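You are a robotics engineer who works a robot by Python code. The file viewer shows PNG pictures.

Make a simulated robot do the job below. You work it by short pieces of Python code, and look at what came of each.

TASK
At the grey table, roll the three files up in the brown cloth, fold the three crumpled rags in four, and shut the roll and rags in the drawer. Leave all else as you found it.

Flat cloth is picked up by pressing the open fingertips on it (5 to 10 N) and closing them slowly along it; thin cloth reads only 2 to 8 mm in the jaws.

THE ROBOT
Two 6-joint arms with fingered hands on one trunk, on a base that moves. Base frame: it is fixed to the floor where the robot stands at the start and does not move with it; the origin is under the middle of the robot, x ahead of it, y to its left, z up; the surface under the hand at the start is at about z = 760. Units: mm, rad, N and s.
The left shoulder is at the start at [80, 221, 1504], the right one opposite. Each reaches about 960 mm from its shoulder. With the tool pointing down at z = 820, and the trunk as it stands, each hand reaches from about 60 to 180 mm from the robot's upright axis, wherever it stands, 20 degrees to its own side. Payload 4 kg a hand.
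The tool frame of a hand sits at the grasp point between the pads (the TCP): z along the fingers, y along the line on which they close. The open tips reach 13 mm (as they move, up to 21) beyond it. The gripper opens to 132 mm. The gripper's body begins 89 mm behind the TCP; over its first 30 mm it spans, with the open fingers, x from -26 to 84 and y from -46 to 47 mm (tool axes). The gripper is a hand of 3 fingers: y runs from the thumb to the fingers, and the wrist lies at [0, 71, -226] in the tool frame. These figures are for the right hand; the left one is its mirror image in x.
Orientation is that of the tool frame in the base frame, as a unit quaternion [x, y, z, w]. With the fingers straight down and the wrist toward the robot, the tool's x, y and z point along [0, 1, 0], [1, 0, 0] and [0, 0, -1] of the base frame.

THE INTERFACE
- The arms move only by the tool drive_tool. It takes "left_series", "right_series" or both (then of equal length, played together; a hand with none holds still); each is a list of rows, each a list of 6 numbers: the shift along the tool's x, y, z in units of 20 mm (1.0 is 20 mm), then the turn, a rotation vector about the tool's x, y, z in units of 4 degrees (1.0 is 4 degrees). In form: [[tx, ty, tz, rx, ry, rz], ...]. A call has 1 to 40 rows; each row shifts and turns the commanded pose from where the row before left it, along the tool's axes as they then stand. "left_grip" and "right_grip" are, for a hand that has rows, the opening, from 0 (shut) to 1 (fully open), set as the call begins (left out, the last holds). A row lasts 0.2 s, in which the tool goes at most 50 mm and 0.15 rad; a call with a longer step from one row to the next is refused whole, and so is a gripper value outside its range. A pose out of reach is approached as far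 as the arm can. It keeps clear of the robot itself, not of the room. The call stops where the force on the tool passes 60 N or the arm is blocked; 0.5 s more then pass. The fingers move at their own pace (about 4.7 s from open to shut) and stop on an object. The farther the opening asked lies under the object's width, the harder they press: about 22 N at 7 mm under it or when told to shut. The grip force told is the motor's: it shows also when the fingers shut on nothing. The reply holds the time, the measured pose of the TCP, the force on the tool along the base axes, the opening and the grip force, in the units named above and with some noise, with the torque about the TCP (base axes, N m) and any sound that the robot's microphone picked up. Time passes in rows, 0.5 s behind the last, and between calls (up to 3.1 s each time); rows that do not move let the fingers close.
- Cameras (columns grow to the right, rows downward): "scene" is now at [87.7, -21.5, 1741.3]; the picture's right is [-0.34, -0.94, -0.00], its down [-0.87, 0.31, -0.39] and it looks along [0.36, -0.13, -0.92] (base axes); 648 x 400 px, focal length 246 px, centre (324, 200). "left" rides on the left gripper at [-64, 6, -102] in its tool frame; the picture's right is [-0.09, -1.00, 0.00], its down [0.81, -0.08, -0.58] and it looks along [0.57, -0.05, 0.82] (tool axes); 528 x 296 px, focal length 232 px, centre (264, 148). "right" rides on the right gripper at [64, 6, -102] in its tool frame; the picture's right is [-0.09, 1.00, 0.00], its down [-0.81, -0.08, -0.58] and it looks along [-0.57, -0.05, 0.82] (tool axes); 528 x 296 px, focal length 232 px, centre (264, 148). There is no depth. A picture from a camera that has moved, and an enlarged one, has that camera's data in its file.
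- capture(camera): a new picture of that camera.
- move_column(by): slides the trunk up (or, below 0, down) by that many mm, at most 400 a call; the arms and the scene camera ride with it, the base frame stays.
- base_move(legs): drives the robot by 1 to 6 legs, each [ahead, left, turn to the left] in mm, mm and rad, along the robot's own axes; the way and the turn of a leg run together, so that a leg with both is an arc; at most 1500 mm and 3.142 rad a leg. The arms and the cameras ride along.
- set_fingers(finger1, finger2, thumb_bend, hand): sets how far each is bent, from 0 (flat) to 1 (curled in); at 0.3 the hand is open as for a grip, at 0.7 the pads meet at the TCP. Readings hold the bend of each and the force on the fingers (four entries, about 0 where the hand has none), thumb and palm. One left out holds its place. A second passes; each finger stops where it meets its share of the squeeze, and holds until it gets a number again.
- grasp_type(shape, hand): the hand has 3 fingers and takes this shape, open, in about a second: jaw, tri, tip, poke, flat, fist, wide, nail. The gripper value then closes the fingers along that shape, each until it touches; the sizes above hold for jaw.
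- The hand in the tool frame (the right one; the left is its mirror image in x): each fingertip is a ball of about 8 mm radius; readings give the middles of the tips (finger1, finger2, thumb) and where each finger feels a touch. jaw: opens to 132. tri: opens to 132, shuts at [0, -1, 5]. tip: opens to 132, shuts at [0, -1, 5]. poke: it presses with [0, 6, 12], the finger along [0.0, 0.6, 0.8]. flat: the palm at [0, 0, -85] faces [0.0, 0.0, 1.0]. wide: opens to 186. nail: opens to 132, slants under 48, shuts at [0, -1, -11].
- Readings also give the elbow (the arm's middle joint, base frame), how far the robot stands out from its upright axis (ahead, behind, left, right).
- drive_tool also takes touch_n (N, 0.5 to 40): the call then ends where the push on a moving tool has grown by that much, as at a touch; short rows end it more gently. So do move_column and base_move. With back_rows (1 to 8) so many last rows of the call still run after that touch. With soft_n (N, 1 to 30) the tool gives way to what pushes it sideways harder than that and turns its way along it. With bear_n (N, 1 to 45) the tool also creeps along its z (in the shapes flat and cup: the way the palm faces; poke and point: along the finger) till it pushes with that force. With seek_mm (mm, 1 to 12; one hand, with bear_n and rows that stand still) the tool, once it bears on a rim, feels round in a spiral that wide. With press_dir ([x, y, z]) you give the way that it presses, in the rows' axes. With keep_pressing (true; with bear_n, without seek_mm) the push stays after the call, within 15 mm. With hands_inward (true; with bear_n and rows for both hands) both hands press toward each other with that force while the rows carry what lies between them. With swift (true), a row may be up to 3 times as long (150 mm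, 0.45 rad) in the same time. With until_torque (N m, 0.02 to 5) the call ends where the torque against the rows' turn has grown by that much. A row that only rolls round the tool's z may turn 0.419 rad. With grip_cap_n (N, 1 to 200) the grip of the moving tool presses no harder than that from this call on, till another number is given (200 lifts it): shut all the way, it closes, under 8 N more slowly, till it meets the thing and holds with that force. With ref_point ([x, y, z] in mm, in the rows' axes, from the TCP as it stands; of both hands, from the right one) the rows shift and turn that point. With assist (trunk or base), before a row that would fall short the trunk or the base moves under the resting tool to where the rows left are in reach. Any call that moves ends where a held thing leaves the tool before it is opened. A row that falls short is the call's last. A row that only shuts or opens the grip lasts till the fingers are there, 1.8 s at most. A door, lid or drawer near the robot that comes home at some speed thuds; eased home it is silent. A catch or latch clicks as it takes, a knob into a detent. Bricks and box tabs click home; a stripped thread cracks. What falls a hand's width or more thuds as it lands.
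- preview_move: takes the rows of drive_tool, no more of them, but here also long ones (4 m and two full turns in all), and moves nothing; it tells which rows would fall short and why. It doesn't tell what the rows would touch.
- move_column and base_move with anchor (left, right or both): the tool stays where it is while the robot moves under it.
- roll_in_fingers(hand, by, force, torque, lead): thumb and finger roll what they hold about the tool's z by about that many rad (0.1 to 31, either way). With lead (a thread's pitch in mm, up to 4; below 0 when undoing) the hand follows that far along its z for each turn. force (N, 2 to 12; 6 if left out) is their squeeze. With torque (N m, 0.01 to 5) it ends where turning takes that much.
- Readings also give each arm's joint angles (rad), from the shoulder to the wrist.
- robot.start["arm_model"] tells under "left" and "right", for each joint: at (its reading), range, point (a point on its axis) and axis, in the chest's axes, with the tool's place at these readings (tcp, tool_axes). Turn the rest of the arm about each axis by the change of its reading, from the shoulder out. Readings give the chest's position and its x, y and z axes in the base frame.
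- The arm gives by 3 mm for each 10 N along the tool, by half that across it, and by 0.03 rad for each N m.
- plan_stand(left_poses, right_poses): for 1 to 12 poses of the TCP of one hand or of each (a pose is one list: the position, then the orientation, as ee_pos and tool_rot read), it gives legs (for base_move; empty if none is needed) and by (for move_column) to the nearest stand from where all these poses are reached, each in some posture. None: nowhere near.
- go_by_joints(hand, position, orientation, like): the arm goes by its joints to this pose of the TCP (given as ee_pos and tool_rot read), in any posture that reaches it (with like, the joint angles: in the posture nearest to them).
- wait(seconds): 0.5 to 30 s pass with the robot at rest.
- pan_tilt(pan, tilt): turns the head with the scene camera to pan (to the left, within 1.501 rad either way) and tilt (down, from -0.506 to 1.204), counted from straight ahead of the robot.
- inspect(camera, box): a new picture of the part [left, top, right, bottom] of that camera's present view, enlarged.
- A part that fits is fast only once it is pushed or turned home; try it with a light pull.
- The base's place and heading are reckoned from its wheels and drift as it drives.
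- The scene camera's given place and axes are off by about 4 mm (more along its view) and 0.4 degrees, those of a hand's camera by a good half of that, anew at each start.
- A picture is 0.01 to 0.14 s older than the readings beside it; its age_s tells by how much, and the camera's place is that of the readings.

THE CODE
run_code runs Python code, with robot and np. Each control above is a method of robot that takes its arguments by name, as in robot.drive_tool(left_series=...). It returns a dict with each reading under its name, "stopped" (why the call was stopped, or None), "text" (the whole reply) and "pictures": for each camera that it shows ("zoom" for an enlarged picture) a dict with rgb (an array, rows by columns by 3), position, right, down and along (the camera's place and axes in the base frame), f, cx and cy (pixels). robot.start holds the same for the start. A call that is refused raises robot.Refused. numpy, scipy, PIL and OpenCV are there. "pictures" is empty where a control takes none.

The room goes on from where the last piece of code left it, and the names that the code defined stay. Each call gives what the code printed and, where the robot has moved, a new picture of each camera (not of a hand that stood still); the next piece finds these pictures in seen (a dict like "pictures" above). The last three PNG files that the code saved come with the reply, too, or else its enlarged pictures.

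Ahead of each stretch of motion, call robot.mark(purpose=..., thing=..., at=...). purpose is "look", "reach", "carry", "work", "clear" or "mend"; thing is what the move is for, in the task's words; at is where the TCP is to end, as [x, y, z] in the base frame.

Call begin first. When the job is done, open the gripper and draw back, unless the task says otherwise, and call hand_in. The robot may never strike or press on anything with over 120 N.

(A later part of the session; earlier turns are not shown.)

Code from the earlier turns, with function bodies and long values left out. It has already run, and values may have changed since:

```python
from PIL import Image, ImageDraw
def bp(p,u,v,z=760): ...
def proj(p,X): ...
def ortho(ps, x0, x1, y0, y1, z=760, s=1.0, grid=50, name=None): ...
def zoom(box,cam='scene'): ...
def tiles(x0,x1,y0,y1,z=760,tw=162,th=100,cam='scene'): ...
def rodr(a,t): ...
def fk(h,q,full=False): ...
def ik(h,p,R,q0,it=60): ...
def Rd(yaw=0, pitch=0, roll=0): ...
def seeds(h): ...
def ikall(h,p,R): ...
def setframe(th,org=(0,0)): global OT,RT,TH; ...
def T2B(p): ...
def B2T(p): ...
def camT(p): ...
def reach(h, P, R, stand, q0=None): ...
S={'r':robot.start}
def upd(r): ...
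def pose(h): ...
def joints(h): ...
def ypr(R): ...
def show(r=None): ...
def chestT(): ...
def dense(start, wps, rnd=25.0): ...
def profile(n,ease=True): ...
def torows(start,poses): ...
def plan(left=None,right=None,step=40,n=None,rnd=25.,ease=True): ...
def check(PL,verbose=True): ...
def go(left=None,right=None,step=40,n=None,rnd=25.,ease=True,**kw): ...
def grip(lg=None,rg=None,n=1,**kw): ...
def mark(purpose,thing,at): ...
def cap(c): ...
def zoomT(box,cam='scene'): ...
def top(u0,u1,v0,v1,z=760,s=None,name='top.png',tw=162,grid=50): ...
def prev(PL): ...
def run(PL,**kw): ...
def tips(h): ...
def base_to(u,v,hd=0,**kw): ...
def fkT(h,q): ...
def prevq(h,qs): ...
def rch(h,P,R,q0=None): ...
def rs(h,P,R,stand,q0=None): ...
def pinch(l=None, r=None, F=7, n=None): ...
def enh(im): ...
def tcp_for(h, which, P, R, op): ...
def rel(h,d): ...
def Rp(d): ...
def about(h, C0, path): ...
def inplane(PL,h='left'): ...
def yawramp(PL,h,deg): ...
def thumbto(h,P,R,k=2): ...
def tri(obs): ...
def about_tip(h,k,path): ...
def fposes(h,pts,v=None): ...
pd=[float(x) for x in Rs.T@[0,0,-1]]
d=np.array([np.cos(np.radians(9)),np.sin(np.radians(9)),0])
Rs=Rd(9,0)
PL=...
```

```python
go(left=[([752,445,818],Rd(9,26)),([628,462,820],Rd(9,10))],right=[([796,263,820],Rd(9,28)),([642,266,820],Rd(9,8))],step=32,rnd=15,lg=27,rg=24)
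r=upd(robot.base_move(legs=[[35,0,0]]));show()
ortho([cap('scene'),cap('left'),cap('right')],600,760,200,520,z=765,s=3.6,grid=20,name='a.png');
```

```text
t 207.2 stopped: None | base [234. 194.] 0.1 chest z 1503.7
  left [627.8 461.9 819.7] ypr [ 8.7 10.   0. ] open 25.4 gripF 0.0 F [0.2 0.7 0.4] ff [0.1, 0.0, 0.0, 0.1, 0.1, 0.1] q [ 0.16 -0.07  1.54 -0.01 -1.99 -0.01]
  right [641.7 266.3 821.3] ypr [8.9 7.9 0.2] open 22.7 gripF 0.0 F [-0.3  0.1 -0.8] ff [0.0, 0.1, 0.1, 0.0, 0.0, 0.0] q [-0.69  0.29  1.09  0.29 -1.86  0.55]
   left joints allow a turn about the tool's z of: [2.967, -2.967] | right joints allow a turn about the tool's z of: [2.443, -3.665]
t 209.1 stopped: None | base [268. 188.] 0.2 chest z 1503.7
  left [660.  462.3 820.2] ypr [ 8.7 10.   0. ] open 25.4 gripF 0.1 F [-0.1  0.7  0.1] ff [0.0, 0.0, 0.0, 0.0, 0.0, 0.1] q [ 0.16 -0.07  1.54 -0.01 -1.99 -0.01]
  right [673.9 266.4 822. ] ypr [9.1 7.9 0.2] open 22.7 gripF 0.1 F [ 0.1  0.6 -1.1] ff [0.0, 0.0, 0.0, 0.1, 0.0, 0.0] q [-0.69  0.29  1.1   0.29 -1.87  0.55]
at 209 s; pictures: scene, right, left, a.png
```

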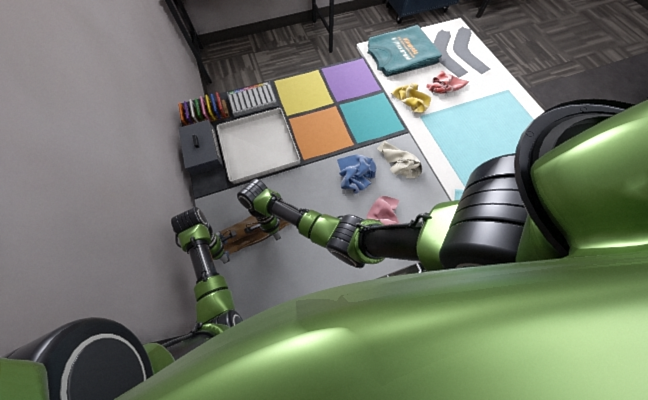

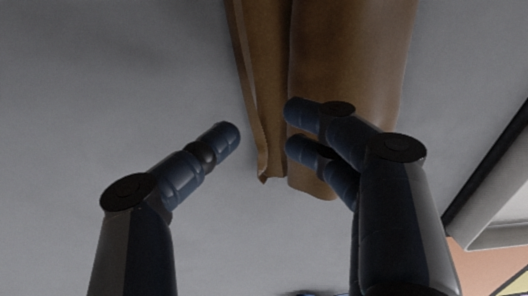

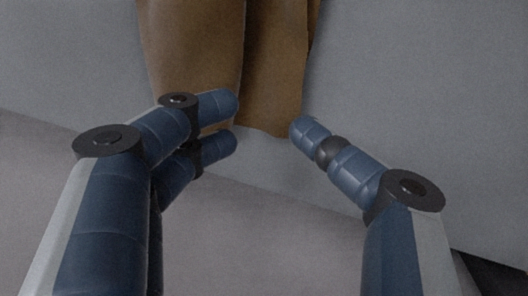

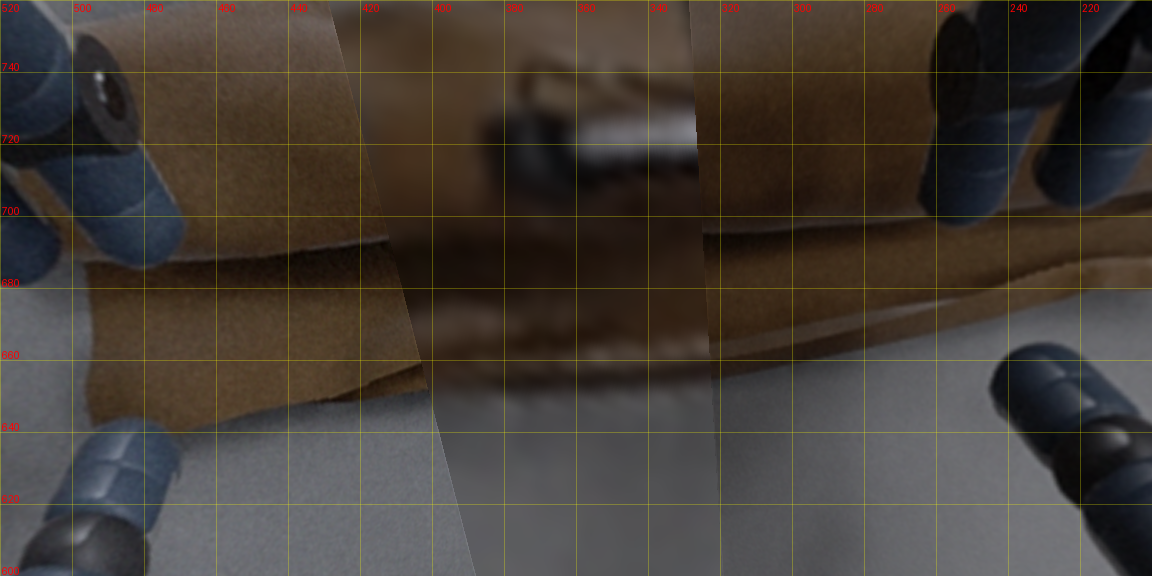

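```python
go(left=[([660,460,790],Rd(9,4)),([660,460,777],Rd(9,0.5))],right=[([674,267,790],Rd(9,3)),([675,267,777],Rs)],step=16,rnd=6)
pinch(l=25,r=23)
go(left=[([655,456,800],Rd(9,7))],right=[([670,272,800],Rd(9,6))],n=4)
Image.fromarray(np.hstack([enh(zoom([170,40,370,200],'left')['rgb']),enh(zoom([170,40,370,200],'right')['rgb'])])).save('a.png')
```

```text
t 210.8 stopped: None | base [268. 188.] 0.2 chest z 1503.8
  left [660.8 460.  777.3] ypr [ 8.9  0.6 -0.2] open 25.8 gripF 0.1 F [-0.8  1.5  2.7] ff [0.1, 0.1, 0.0, 0.1, 0.0, 0.1] q [ 0.16  0.07  1.23  0.   -1.99 -0.  ]
  right [675.7 267.1 777.1] ypr [9.  0.2 0.1] open 23.1 gripF 0.2 F [-1.9  0.8  0.7] ff [0.0, 0.1, 0.0, 0.0, 0.0, 0.0] q [-0.66  0.5   0.59  0.32 -1.72  0.45]
   left joints allow a turn about the tool's z of: [2.967, -2.967] | right joints allow a turn about the tool's z of: [2.443, -3.665]
t 211.9 stopped: None | base [268. 188.] 0.2 chest z 1503.7
  left [660.3 460.  775.7] ypr [ 8.9  0.6 -0.2] open 23.5 gripF 0.1 F [-0.8  0.5  1.8] ff [0.1, 0.1, 0.0, 0.1, 0.0, 0.0] q [ 0.16  0.07  1.22 -0.   -1.98 -0.  ]
  right [675.7 267.1 774.9] ypr [9.  0.2 0. ] open 23.1 gripF 0.0 F [-1.   0.6  3.3] ff [0.0, 0.0, 0.1, 0.1, 0.3, 0.0] q [-0.66  0.51  0.57  0.32 -1.7   0.45]
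   left joints allow a turn about the tool's z of: [2.967, -2.967] | right joints allow a turn about the tool's z of: [2.443, -3.665]
t 214.4 stopped: None | base [268. 188.] 0.2 chest z 1503.8
  left [661.8 459.4 775.5] ypr [ 8.9  0.7 -0.1] open 0.0 gripF 22.5 F [ 0.7 -0.6  6.7] ff [0.0, 0.1, 0.1, 0.0, 0.0, 0.0] q [ 0.15  0.08  1.22  0.   -1.98 -0.  ]
  right [677.  268.  774.7] ypr [8.9 0.2 0.2] open 0.0 gripF 22.0 F [0.  1.1 6.8] ff [0.1, 0.0, 0.0, 0.0, 0.0, 0.1] q [-0.66  0.52  0.55  0.32 -1.69  0.44]
   left joints allow a turn about the tool's z of: [2.967, -2.967] | right joints allow a turn about the tool's z of: [2.443, -3.665]
t 215.8 stopped: None | base [268. 188.] 0.2 chest z 1503.7
  left [654.4 456.2 798.3] ypr [8.9 6.7 0.1] open 0.0 gripF 21.9 F [-0.8  0.7  0.3] ff [0.1, 0.0, 0.1, 0.0, 0.1, 0.0] q [ 0.14 -0.04  1.44  0.   -1.98  0.01]
  right [669.4 270.9 797.7] ypr [ 8.9  5.5 -0.1] open 0.0 gripF 22.3 F [ 0.4  0.4 -0.2] ff [0.1, 0.0, 0.0, 0.1, 0.1, 0.0] q [-0.7   0.35  0.93  0.3  -1.8   0.54]
   left joints allow a turn about the tool's z of: [2.967, -2.967] | right joints allow a turn about the tool's z of: [2.443, -3.665]
at 216 s; pictures: scene, right, left, a.png
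```

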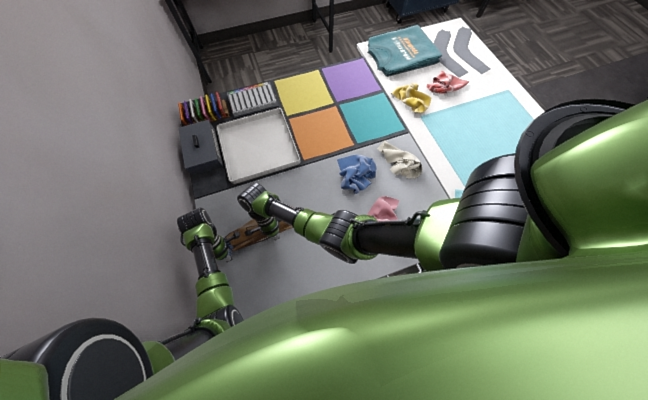

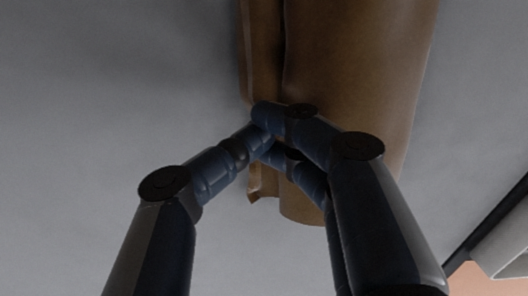

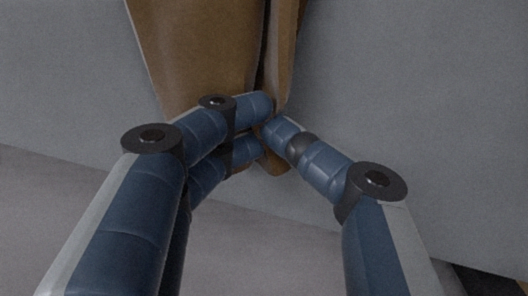

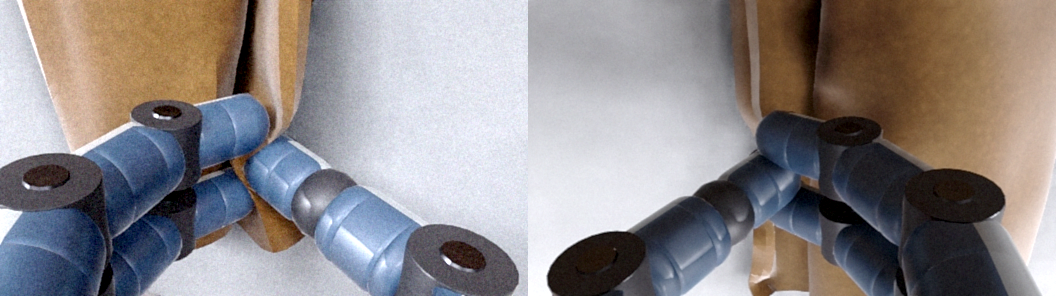

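```python
def gap(h):
    t=np.array(S['r'][h+'_fingertips']);return round(float(t[:2,1].mean()-t[2,1]),1)
print(gap('left'),gap('right'),S['r']['right_fingertips'])
top(600,860,150,530,z=770,tw=108,grid=20,s=3);
```

```text
10.7 3.8 [[11.6, 1.5, 5.1], [-12.0, 2.3, 5.0], [0.3, -1.9, 2.7]]
at 219 s; pictures: top.png
```

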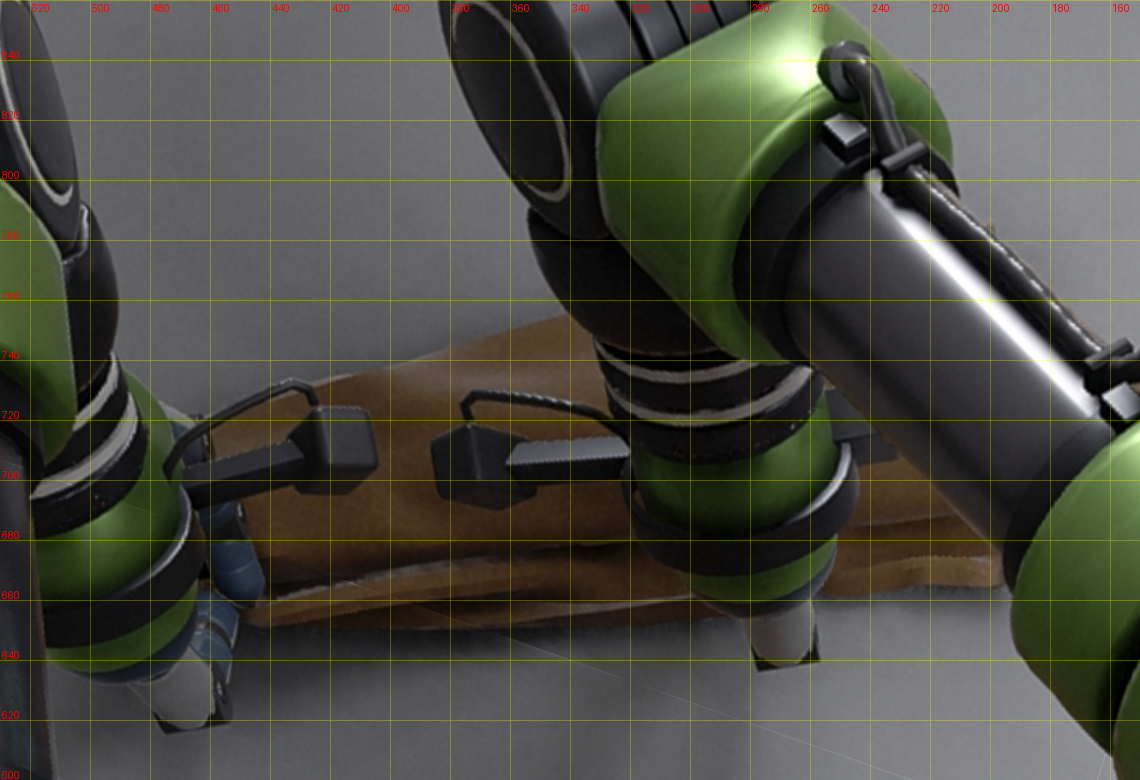

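```python
mark('mend','the outer edge of the brown cloth',[683,268,775])
go(right=[([650,263,796],Rd(8,4)),([651,263,779],Rd(8,0)),([683,267,778.5],Rd(8,0))],rg=31,step=12,rnd=5)
pinch(r=31)
go(right=[([672,272,800],Rd(9,6))],n=4);print(gap('left'),gap('right'))
Image.fromarray(np.hstack([enh(zoom([170,40,370,200],'left')['rgb']),enh(zoom([170,40,370,200],'right')['rgb'])])).save('a.png')
```

```text
t 220.9 stopped: None | base [268. 188.] 0.2 chest z 1503.7
  left [654.4 456.2 798.2] ypr [8.9 6.8 0.1] open 0.0 gripF 21.5 F [-0.6  0.4  0.7] ff [0.1, 0.0, 0.1, 0.0, 0.0, 0.1] q [ 0.14 -0.04  1.44  0.   -1.98  0.01]
  right [682.3 266.8 778.7] ypr [8.  0.2 0. ] open 30.7 gripF 0.0 F [-2.   0.5  0.2] ff [0.0, 0.1, 0.0, 0.0, 0.0, 0.0] q [-0.65  0.52  0.56  0.32 -1.71  0.46]
   right joints allow a turn about the tool's z of: [2.443, -3.665]
t 221.9 stopped: None | base [268. 188.] 0.2 chest z 1503.7
  left [654.2 456.1 798.2] ypr [8.9 6.8 0.1] open 0.0 gripF 21.9 F [0.2 0.3 0.5] ff [0.0, 0.0, 0.0, 0.0, 0.0, 0.0] q [ 0.14 -0.04  1.44  0.   -1.98  0.01]
  right [682.7 267.4 775.3] ypr [8.  0.4 0.1] open 30.9 gripF 0.1 F [-1.  -0.4  2. ] ff [0.4, 0.0, 0.1, 0.0, 0.0, 0.0] q [-0.65  0.54  0.52  0.32 -1.68  0.45]
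   right joints allow a turn about the tool's z of: [2.443, -3.665]
t 225.2 stopped: None | base [268. 188.] 0.2 chest z 1503.7
  left [654.3 456.1 798.2] ypr [8.9 6.8 0.1] open 0.0 gripF 22.5 F [-0.3  0.   0.9] ff [0.0, 0.0, 0.0, 0.0, 0.0, 0.0] q [ 0.14 -0.04  1.44  0.   -1.98  0.01]
  right [684.  268.  775.4] ypr [ 8.   0.2 -0.1] open 0.0 gripF 21.6 F [0.8 0.  6. ] ff [0.0, 0.0, 0.1, 0.2, 0.0, 0.0] q [-0.65  0.56  0.5   0.32 -1.67  0.44]
   right joints allow a turn about the tool's z of: [2.443, -3.665]
t 226.6 stopped: None | base [268. 188.] 0.2 chest z 1503.7
  left [654.4 456.2 798.3] ypr [8.9 6.7 0.1] open 0.0 gripF 22.3 F [-0.8  0.5  0. ] ff [0.0, 0.0, 0.0, 0.0, 0.0, 0.0] q [ 0.14 -0.04  1.44  0.   -1.98  0.01]
  right [670.8 271.3 797.8] ypr [9.1 6.  0.2] open 0.0 gripF 21.5 F [-0.4  0.6 -0.5] ff [0.1, 0.1, 0.0, 0.0, 0.0, 0.0] q [-0.7   0.34  0.94  0.3  -1.8   0.53]
   right joints allow a turn about the tool's z of: [2.443, -3.665]
10.7 5.8
at 227 s; pictures: scene, a.png
```

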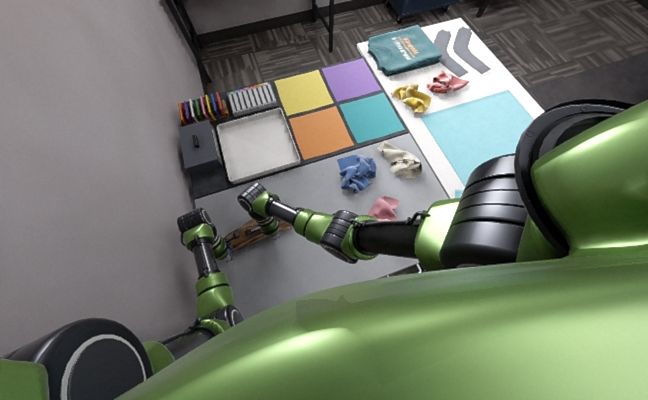

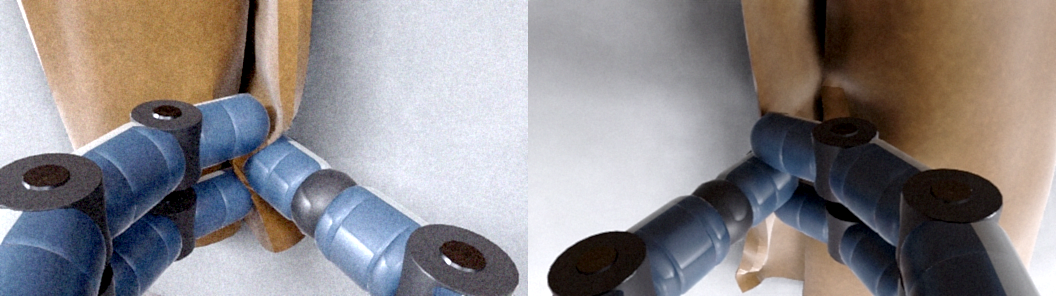

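```python
top(600,860,150,530,z=770,tw=108,grid=20,s=3)
ortho(cap('right'),620,800,160,340,z=766,s=4,grid=20,name='a.png');
```

```text
at 227 s; pictures: top.png, a.png
```

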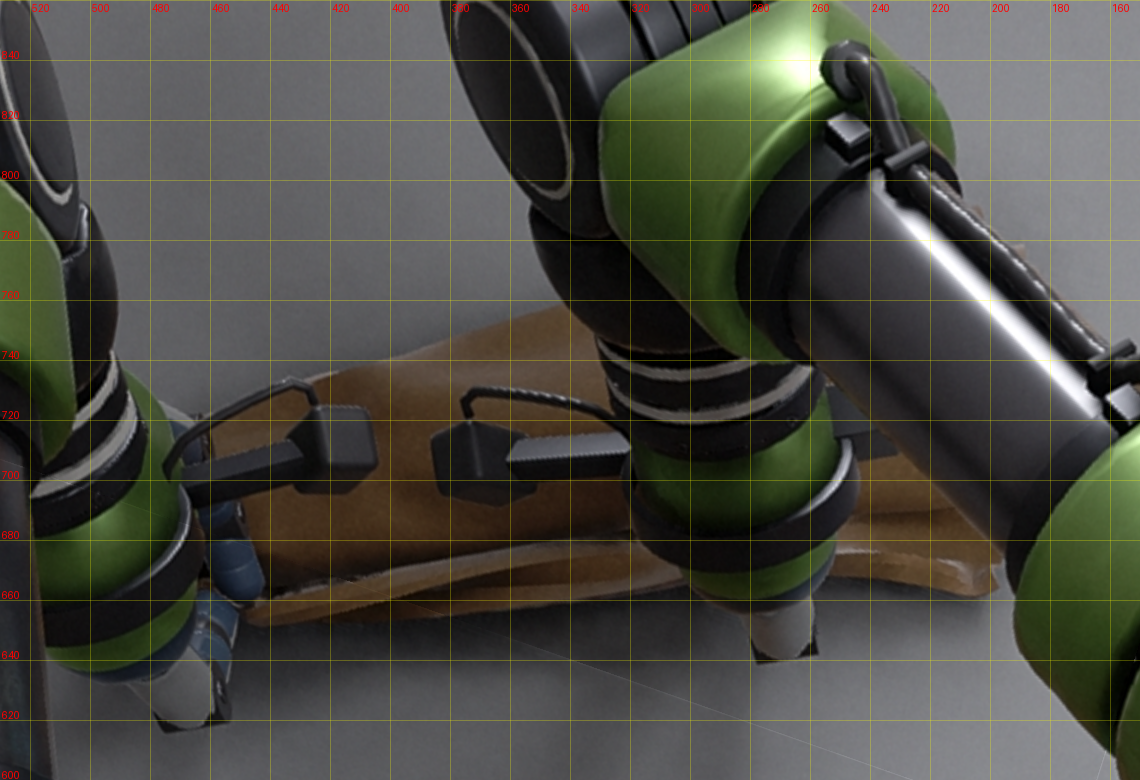

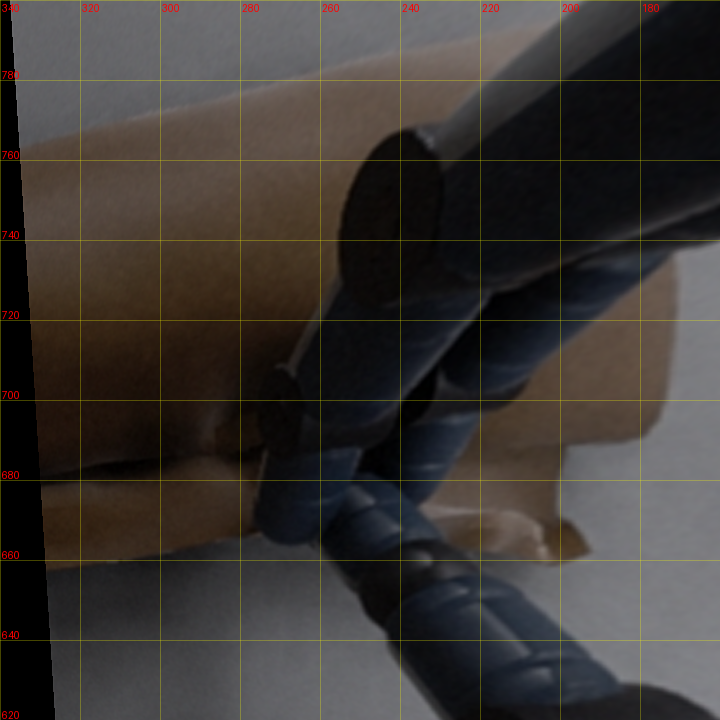

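```python
mark('mend','the outer edge of the brown cloth',[645,462,850])
go(left=[([650,462,850],Rd(6,16))],right=[([655,262,835],Rd(6,10))],rg=34,n=8)
print(gap('left'))
top(580,860,150,530,z=770,tw=108,grid=20,s=3)
ortho(cap('right'),600,800,160,340,z=766,s=4,grid=20,name='a.png');
```

```text
t 228.6 stopped: None | base [268. 188.] 0.2 chest z 1503.7
  left [649.9 462.1 850. ] ypr [ 6.3 15.9 -0.1] open 0.0 gripF 22.3 F [ 0.1 -0.3 -1.2] ff [0.0, 0.0, 0.0, 0.0, 0.0, 0.0] q [ 0.17 -0.18  1.74 -0.03 -1.98 -0.07]
  right [654.7 261.4 835.2] ypr [ 5.9  9.9 -0.3] open 33.4 gripF 0.1 F [-0.  -0.4 -0.8] ff [0.0, 0.0, 0.0, 0.0, 0.1, 0.1] q [-0.72  0.2   1.26  0.31 -1.89  0.66]
   left joints allow a turn about the tool's z of: [2.793, -2.094] | right joints allow a turn about the tool's z of: [2.269, -3.665]
10.7
at 229 s; pictures: scene, right, left, top.png, a.png
```

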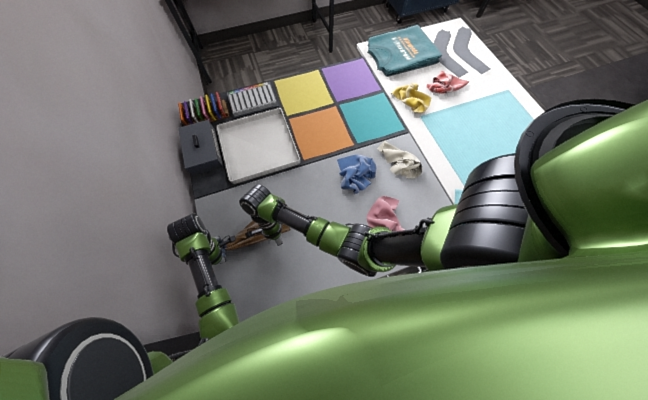

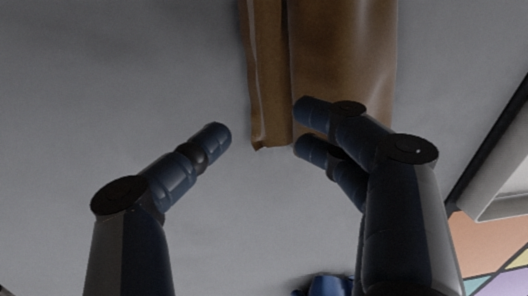

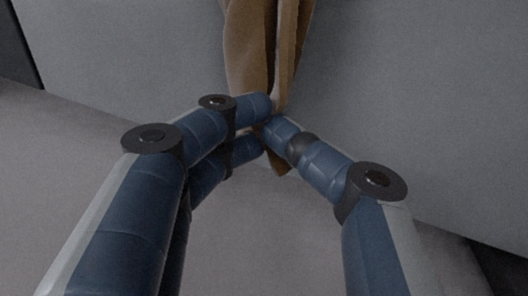

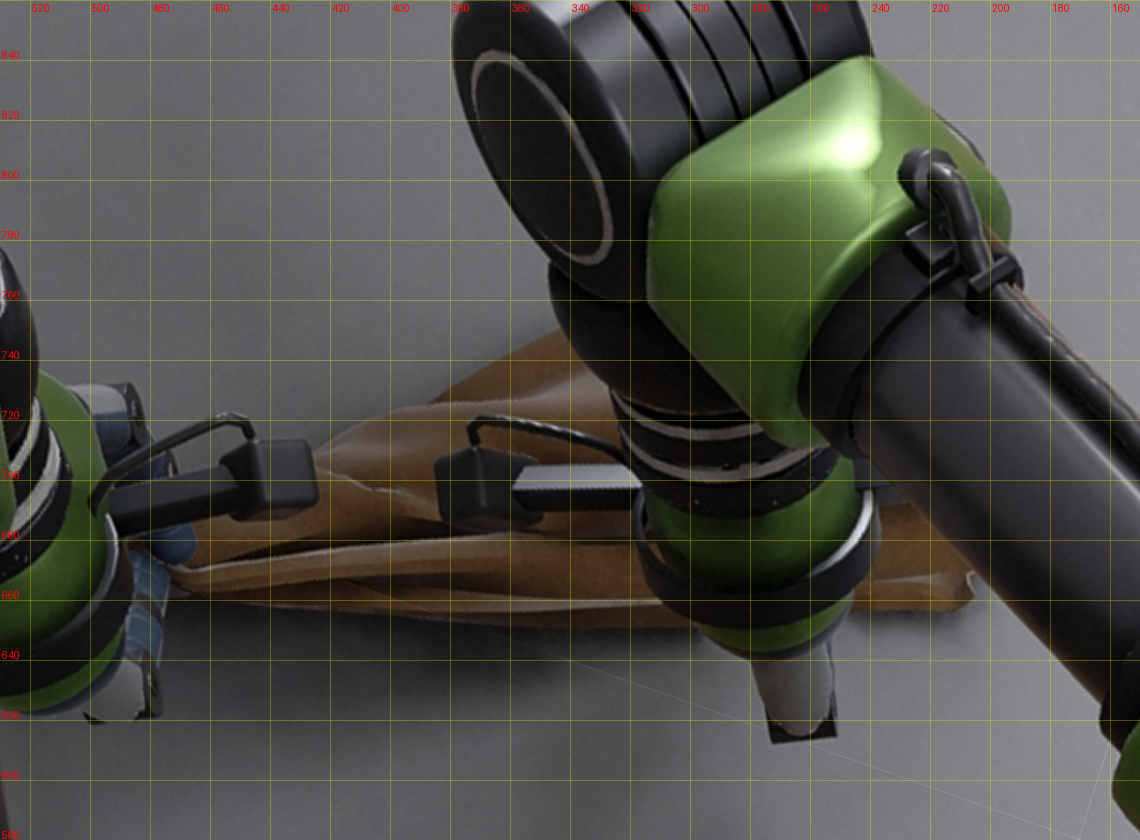

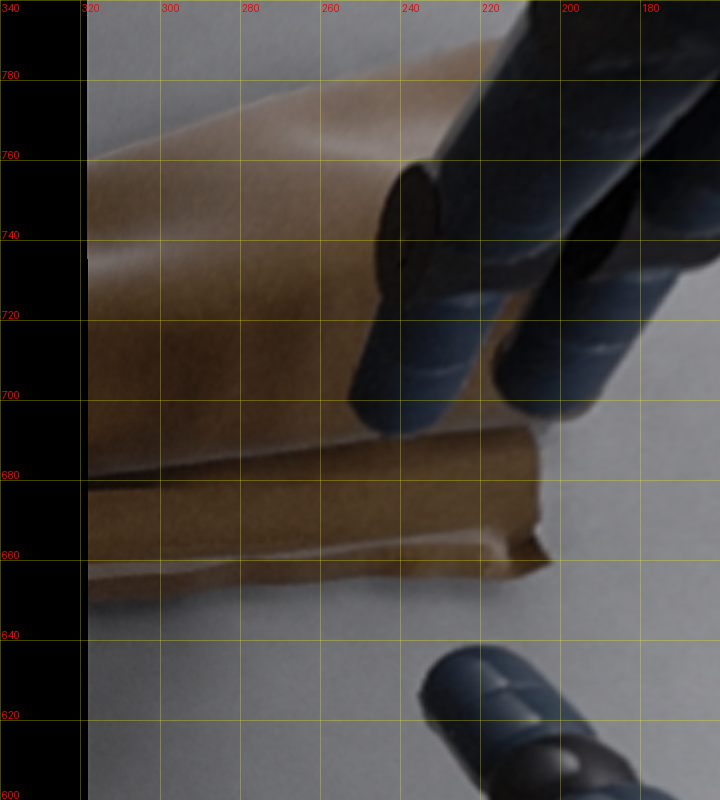

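```python
mark('mend','the outer edge of the brown cloth',[682,242,775])
R5=Rd(4,6)
p0=tcp_for('right','t',[659,240,770.5],R5,12)
go(right=[(p0+[0,0,22],R5),(p0+[0,0,3],R5)],rg=12,step=16,rnd=8)
grip(rg=12,n=4,bear_n=4)
t=tips('right');print(t.round(1))
go(right=[(tcp_for('right','t',t[2]-[0,0,0.5],R5,32),R5)],rg=32,n=2)
t=tips('right');print(t.round(1))
go(right=[(tcp_for('right','t',t[2],Rd(4,0),32),Rd(4,0))],n=3)
print(tips('right').round(1))
Image.fromarray(enh(zoom([170,40,370,200],'right')['rgb'])).save('a.png')
```

```text
t 230.7 stopped: None | base [268. 188.] 0.2 chest z 1503.7
  left [649.7 462.  850.1] ypr [ 6.3 15.9 -0.1] open 0.0 gripF 22.1 F [ 0.2  0.2 -1. ] ff [0.0, 0.0, 0.0, 0.1, 0.0, 0.0] q [ 0.17 -0.18  1.74 -0.03 -1.98 -0.07]
  right [672.4 240.8 780. ] ypr [ 4.   6.3 -0. ] open 12.6 gripF 0.0 F [-0.9  0.3 -0.2] ff [0.0, 0.0, 0.0, 0.0, 0.0, 0.0] q [-0.64  0.3   0.95  0.31 -1.75  0.55]
   right joints allow a turn about the tool's z of: [2.269, -3.665]
t 231.6 stopped: None | base [268. 188.] 0.2 chest z 1503.8
  left [649.7 462.  850.2] ypr [ 6.3 15.9 -0.1] open 0.0 gripF 21.6 F [ 0.   0.  -1.3] ff [0.0, 0.0, 0.0, 0.1, 0.0, 0.0] q [ 0.17 -0.18  1.74 -0.03 -1.98 -0.07]
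  right [673.  241.3 776.9] ypr [3.9 6.4 0.1] open 12.4 gripF 0.1 F [-1.4 -0.7  2.3] ff [0.0, 0.1, 0.0, 0.1, 0.0, 0.0] q [-0.64  0.31  0.93  0.31 -1.74  0.55]
   right joints allow a turn about the tool's z of: [2.269, -3.665]
[[686.4 253.8 773.2]
 [688.4 230.4 773.3]
 [658.8 240.6 770.9]]
t 232.6 stopped: None | base [268. 188.] 0.2 chest z 1503.7
  left [649.7 462.  850.2] ypr [ 6.3 15.9 -0.1] open 0.0 gripF 22.5 F [-0.2  0.5 -0.7] ff [0.1, 0.0, 0.0, 0.1, 0.1, 0.0] q [ 0.17 -0.18  1.74 -0.03 -1.98 -0.07]
  right [682.6 242.  776.8] ypr [4.  5.8 0.3] open 33.4 gripF 17.6 F [-0.2 -0.  -0.2] ff [0.1, 0.0, 0.1, 0.0, 0.0, 0.0] q [-0.62  0.34  0.87  0.31 -1.73  0.52]
   right joints allow a turn about the tool's z of: [2.269, -3.665]
[[705.6 255.9 775.4]
 [704.8 231.4 775. ]
 [660.1 240.3 771.3]]
t 233.5 stopped: stopped in row 2 (right hand): the held thing left the tool; the commanded pose is now the measured one | base [268. 188.] 0.2 chest z 1503.8
  left [649.8 462.1 850.1] ypr [ 6.3 15.9 -0.1] open 0.0 gripF 22.2 F [-0.4  0.2 -0.6] ff [0.1, 0.1, 0.1, 0.1, 0.0, 0.1] q [ 0.17 -0.18  1.74 -0.03 -1.98 -0.07]
  right [683.5 242.5 776.9] ypr [4.  3.7 0. ] open 31.1 gripF 0.1 F [-0.5  0.6  2.3] ff [0.0, 0.1, 0.0, 0.0, 0.0, 0.0] q [-0.62  0.38  0.81  0.32 -1.74  0.52]
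   right joints allow a turn about the tool's z of: [2.443, -3.665] | stopped in row 2 (right hand): the held thing left the tool; the commanded pose is now the measured one
[[706.8 256.3 773.8]
 [708.2 231.7 773.7]
 [658.5 240.9 771.7]]
at 234 s; pictures: scene, right, a.png
```

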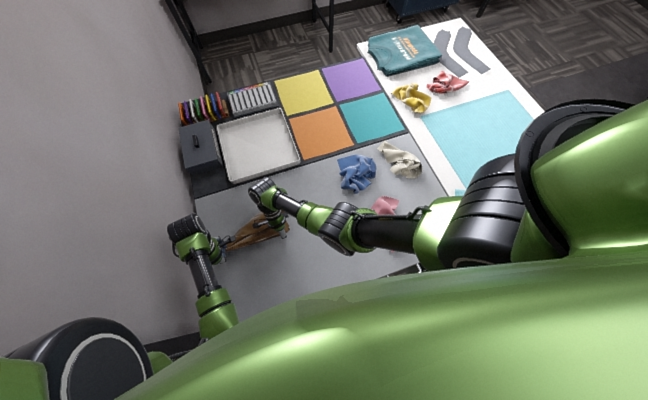

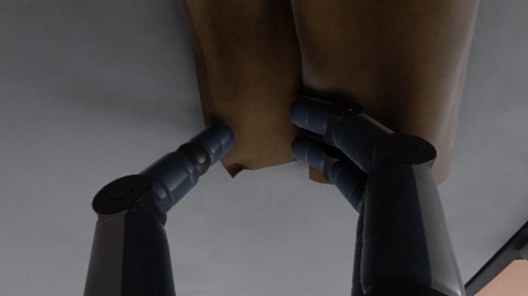

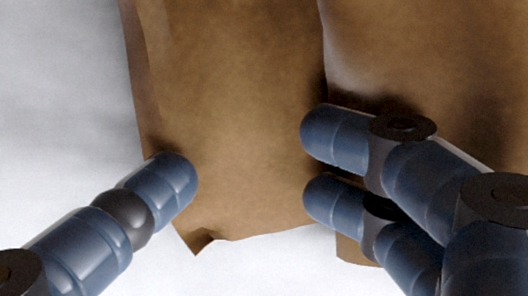

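```python
go(right=[([683.5,242.5,775.5],Rd(4,0))],n=2)
pinch(r=31)
go(right=[([680,246,803],Rd(5,6))],n=4);print(gap('left'),gap('right'))
Image.fromarray(enh(zoom([170,40,370,200],'right')['rgb'])).save('a.png')
```

```text
t 234.6 stopped: None | base [268. 188.] 0.2 chest z 1503.7
  left [649.9 462.2 850.2] ypr [ 6.3 15.9 -0.1] open 0.0 gripF 21.7 F [-0.4  0.4 -0.3] ff [0.1, 0.0, 0.0, 0.0, 0.0, 0.0] q [ 0.17 -0.18  1.74 -0.03 -1.98 -0.07]
  right [683.5 242.3 775.8] ypr [ 4.  -0.   0.2] open 31.7 gripF 0.0 F [-0.3 -0.1 -1.2] ff [0.0, 0.0, 0.0, 0.1, 0.0, 0.0] q [-0.6   0.45  0.68  0.34 -1.74  0.48]
   right joints allow a turn about the tool's z of: [2.443, -3.665]
t 235.6 stopped: None | base [268. 188.] 0.2 chest z 1503.9
  left [649.5 461.9 850.2] ypr [ 6.3 15.9 -0.1] open 0.0 gripF 21.6 F [ 0.3  0.4 -0.4] ff [0.0, 0.0, 0.0, 0.0, 0.0, 0.1] q [ 0.17 -0.18  1.74 -0.03 -1.98 -0.07]
  right [684.2 242.6 774.6] ypr [ 4.  -0.2 -0. ] open 31.3 gripF 0.0 F [-2.  -1.7 12.3] ff [0.0, 0.0, 0.1, 0.0, 0.1, 0.1] q [-0.6   0.47  0.64  0.34 -1.73  0.48]
   right joints allow a turn about the tool's z of: [2.443, -3.665]
t 237.9 stopped: None | base [268. 188.] 0.2 chest z 1503.7
  left [649.5 462.3 850.2] ypr [ 6.3 15.9 -0.1] open 0.0 gripF 22.3 F [-0.1  0.2 -0.4] ff [0.1, 0.1, 0.1, 0.0, 0.0, 0.0] q [ 0.17 -0.18  1.74 -0.03 -1.98 -0.07]
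  right [684.2 243.6 774.9] ypr [ 4.  -0.   0.2] open 0.0 gripF 22.4 F [ 0.5 -0.1  7.1] ff [0.1, 0.0, 0.1, 0.0, 0.0, 0.1] q [-0.6   0.46  0.66  0.34 -1.73  0.48]
   right joints allow a turn about the tool's z of: [2.443, -3.665]
t 239.3 stopped: None | base [268. 188.] 0.2 chest z 1503.7
  left [649.9 462.2 850.3] ypr [ 6.3 15.9 -0.1] open 0.0 gripF 21.9 F [ 0.4  0.3 -0.1] ff [0.0, 0.1, 0.0, 0.0, 0.1, 0.0] q [ 0.17 -0.18  1.74 -0.03 -1.98 -0.07]
  right [679.4 244.7 800. ] ypr [ 5.2  5.8 -0.1] open 0.0 gripF 22.3 F [-0.1  0.2 -1. ] ff [0.0, 0.0, 0.0, 0.0, 0.0, 0.0] q [-0.64  0.3   1.    0.31 -1.82  0.55]
   right joints allow a turn about the tool's z of: [2.269, -3.665]
10.7 8.9
at 239 s; pictures: scene, right, a.png
```

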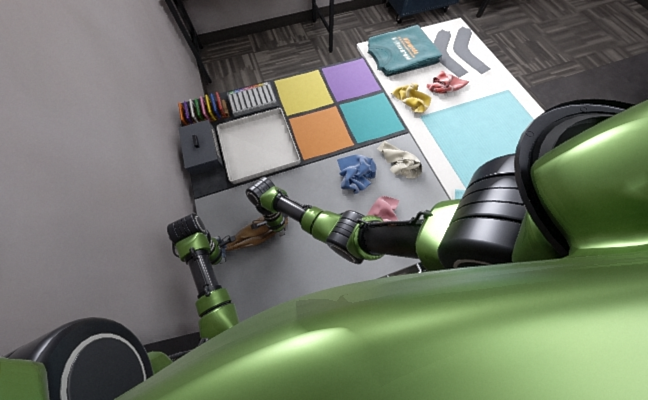

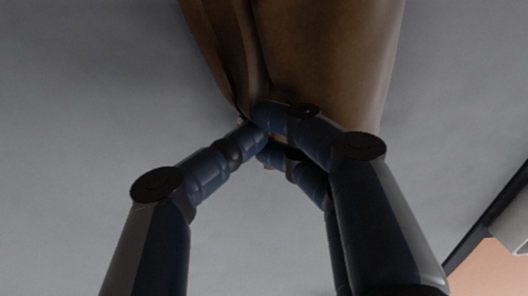

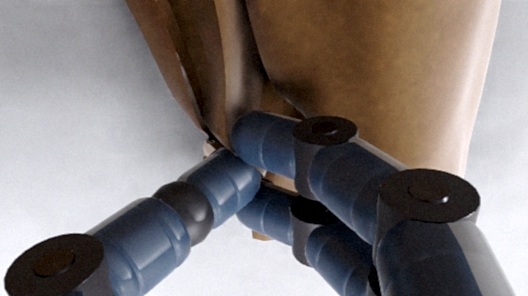

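```python
mark('mend','the brown cloth',[695,232,925])
go(left=[([682,456,868],Rd(3,22))],right=[([692,234,868],Rd(3,20))],step=12)
print(gap('left'),gap('right'))
top(580,860,150,530,z=770,tw=108,grid=20,s=3);
```

```text
t 241.7 stopped: None | base [268. 188.] 0.2 chest z 1503.7
  left [682. 456. 868.] ypr [ 3.1 21.9 -0.2] open 0.0 gripF 21.6 F [-0.3 -0.4 -0.5] ff [0.0, 0.0, 0.1, 0.0, 0.0, 0.0] q [ 0.14 -0.17  1.78 -0.03 -1.93 -0.1 ]
  right [692.2 234.2 867.8] ypr [ 2.9 20.  -0.2] open 0.0 gripF 22.5 F [-0.1 -0.  -1.1] ff [0.0, 0.0, 0.0, 0.0, 0.0, 0.0] q [-0.67  0.12  1.47  0.21 -1.87  0.66]
   left joints allow a turn about the tool's z of: [2.793, -2.269] | right joints allow a turn about the tool's z of: [2.269, -3.84]
10.7 8.6
at 242 s; pictures: scene, right, left, top.png
```

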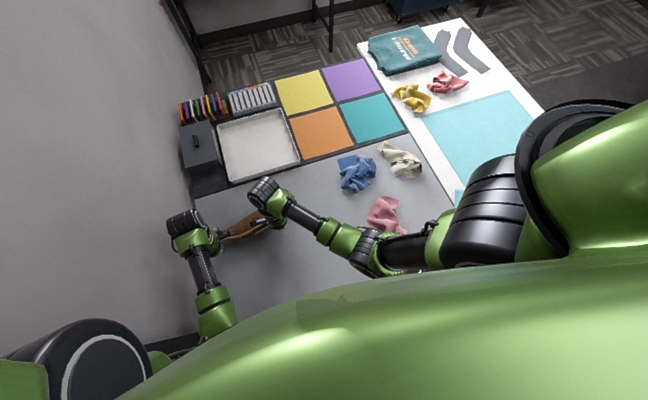

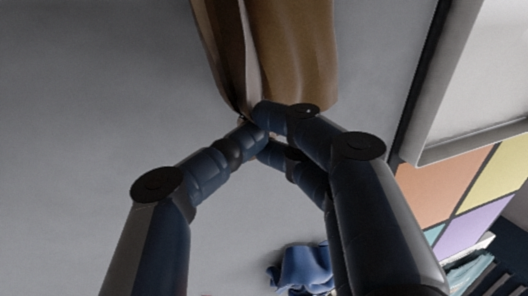

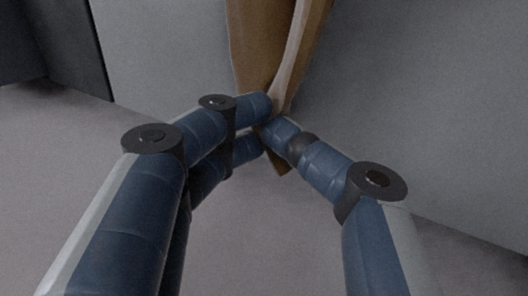

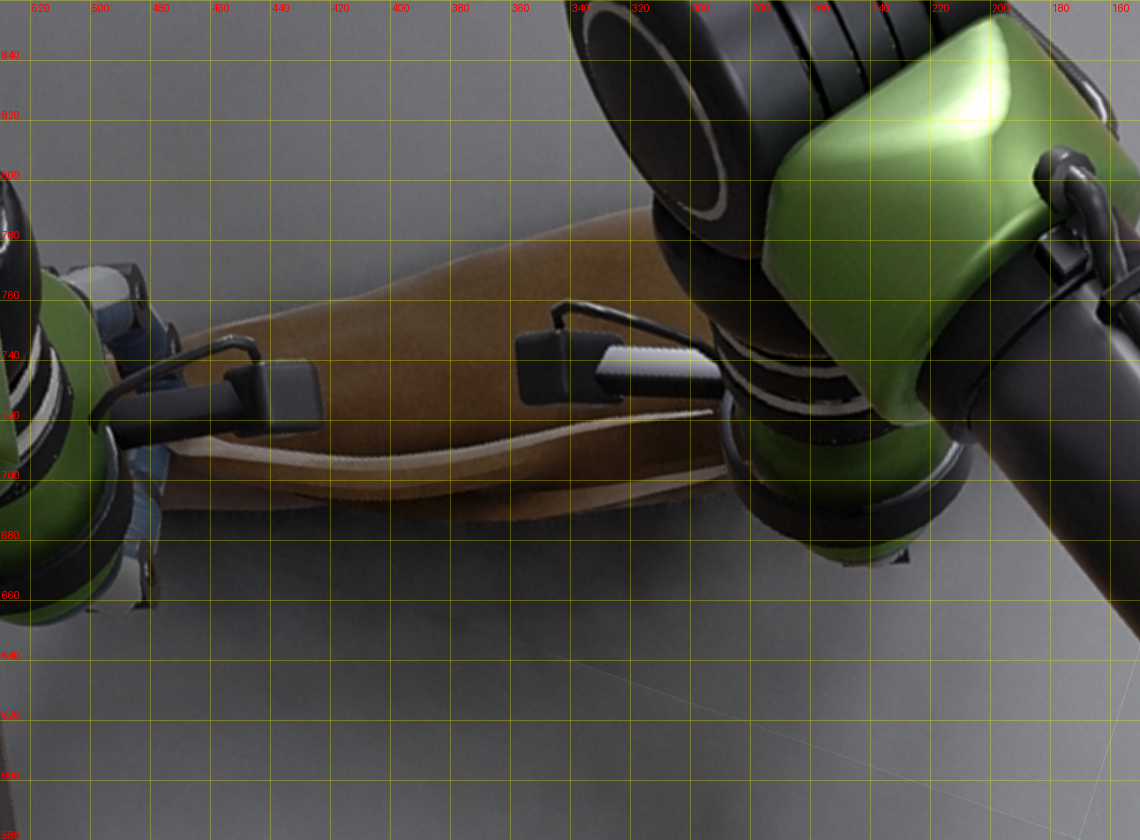

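```python
go(left=[([698,454,925],Rd(0,33))],right=[([694,232,922],Rd(0,31))],step=12)
print(gap('left'),gap('right'))
top(580,860,150,530,z=770,tw=108,grid=20,s=3,name='a.png');
```

```text
t 243.9 stopped: None | base [268. 188.] 0.2 chest z 1503.7
  left [698.2 453.6 925. ] ypr [-0.  33.   0.3] open 0.0 gripF 22.4 F [-0.1 -0.7 -1.6] ff [0.0, 0.1, 0.1, 0.1, 0.1, 0.0] q [ 0.14 -0.24  1.99 -0.02 -1.87 -0.15]
  right [693.8 231.4 921.9] ypr [-0.  30.9  0.2] open 0.0 gripF 22.2 F [-0.6 -0.1 -1.7] ff [0.0, 0.1, 0.0, 0.0, 0.0, 0.0] q [-0.73  0.02  1.72  0.11 -1.86  0.76]
   left joints allow a turn about the tool's z of: [2.618, -1.92] | right joints allow a turn about the tool's z of: [2.094, -0.524]
10.7 8.6
at 244 s; pictures: scene, right, left, a.png
```

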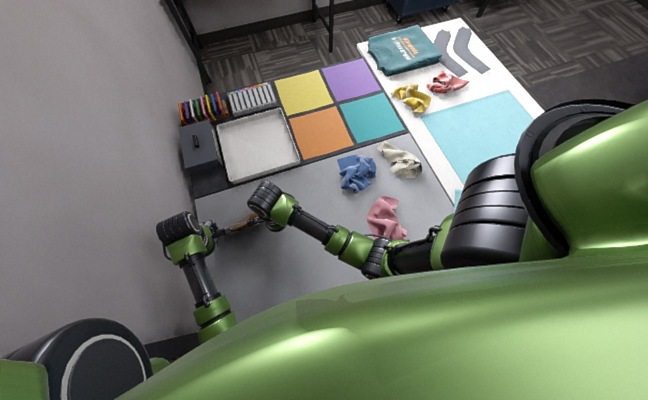

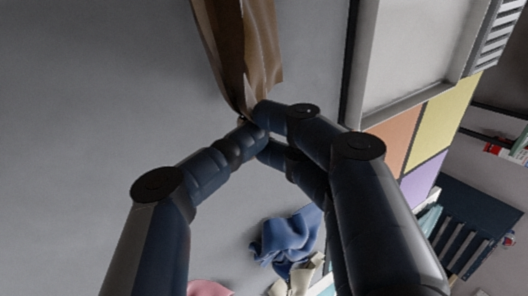

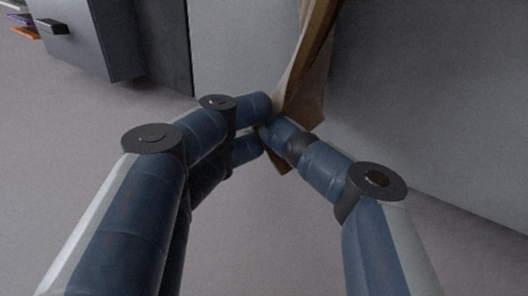

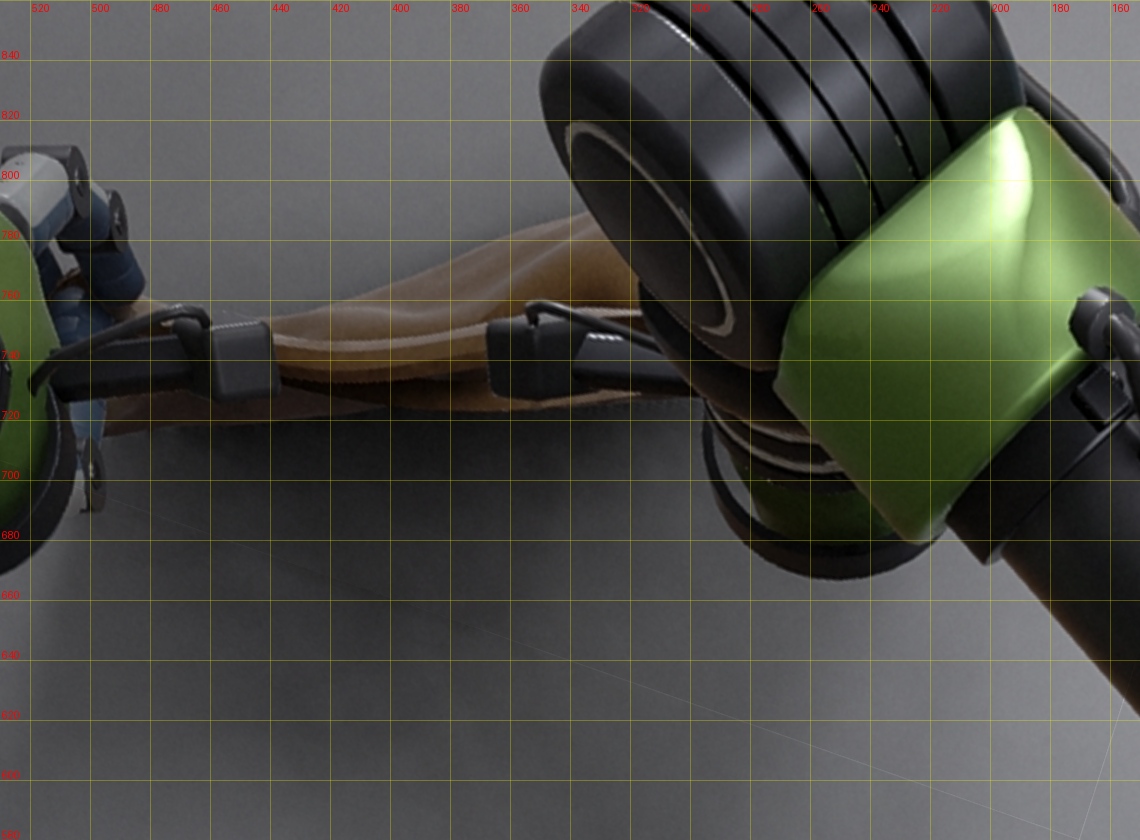

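```python
mark('look','the files in the brown cloth',[612,232,828])
go(left=[([650,452,895],Rd(0,32)),([600,452,826],Rd(0,28))],right=[([655,232,895],Rd(0,32)),([610,232,826],Rd(0,36))],step=24)
print(gap('left'),gap('right'))
top(600,860,150,530,z=775,tw=108,grid=20,s=3,name='a.png');
```

```text
t 246.0 stopped: None | base [268. 188.] 0.2 chest z 1503.7
  left [599.4 452.1 826.5] ypr [-0.3 27.8  0.1] open 0.0 gripF 22.6 F [-0.2 -0.  -0.2] ff [0.1, 0.0, 0.0, 0.0, 0.0, 0.1] q [ 0.2  -0.42  1.85 -0.04 -1.63 -0.2 ]
  right [609.9 231.6 826.5] ypr [-0.1 36.2  0.2] open 0.0 gripF 21.9 F [-0.5 -1.2 -0.2] ff [0.0, 0.1, 0.0, 0.0, 0.1, 0.0] q [-0.96 -0.14  1.6   0.05 -1.49  0.96]
   left joints allow a turn about the tool's z of: [2.618, -0.175] | right joints allow a turn about the tool's z of: [1.571, -4.189]
10.7 8.6
at 246 s; pictures: scene, right, left, a.png
```

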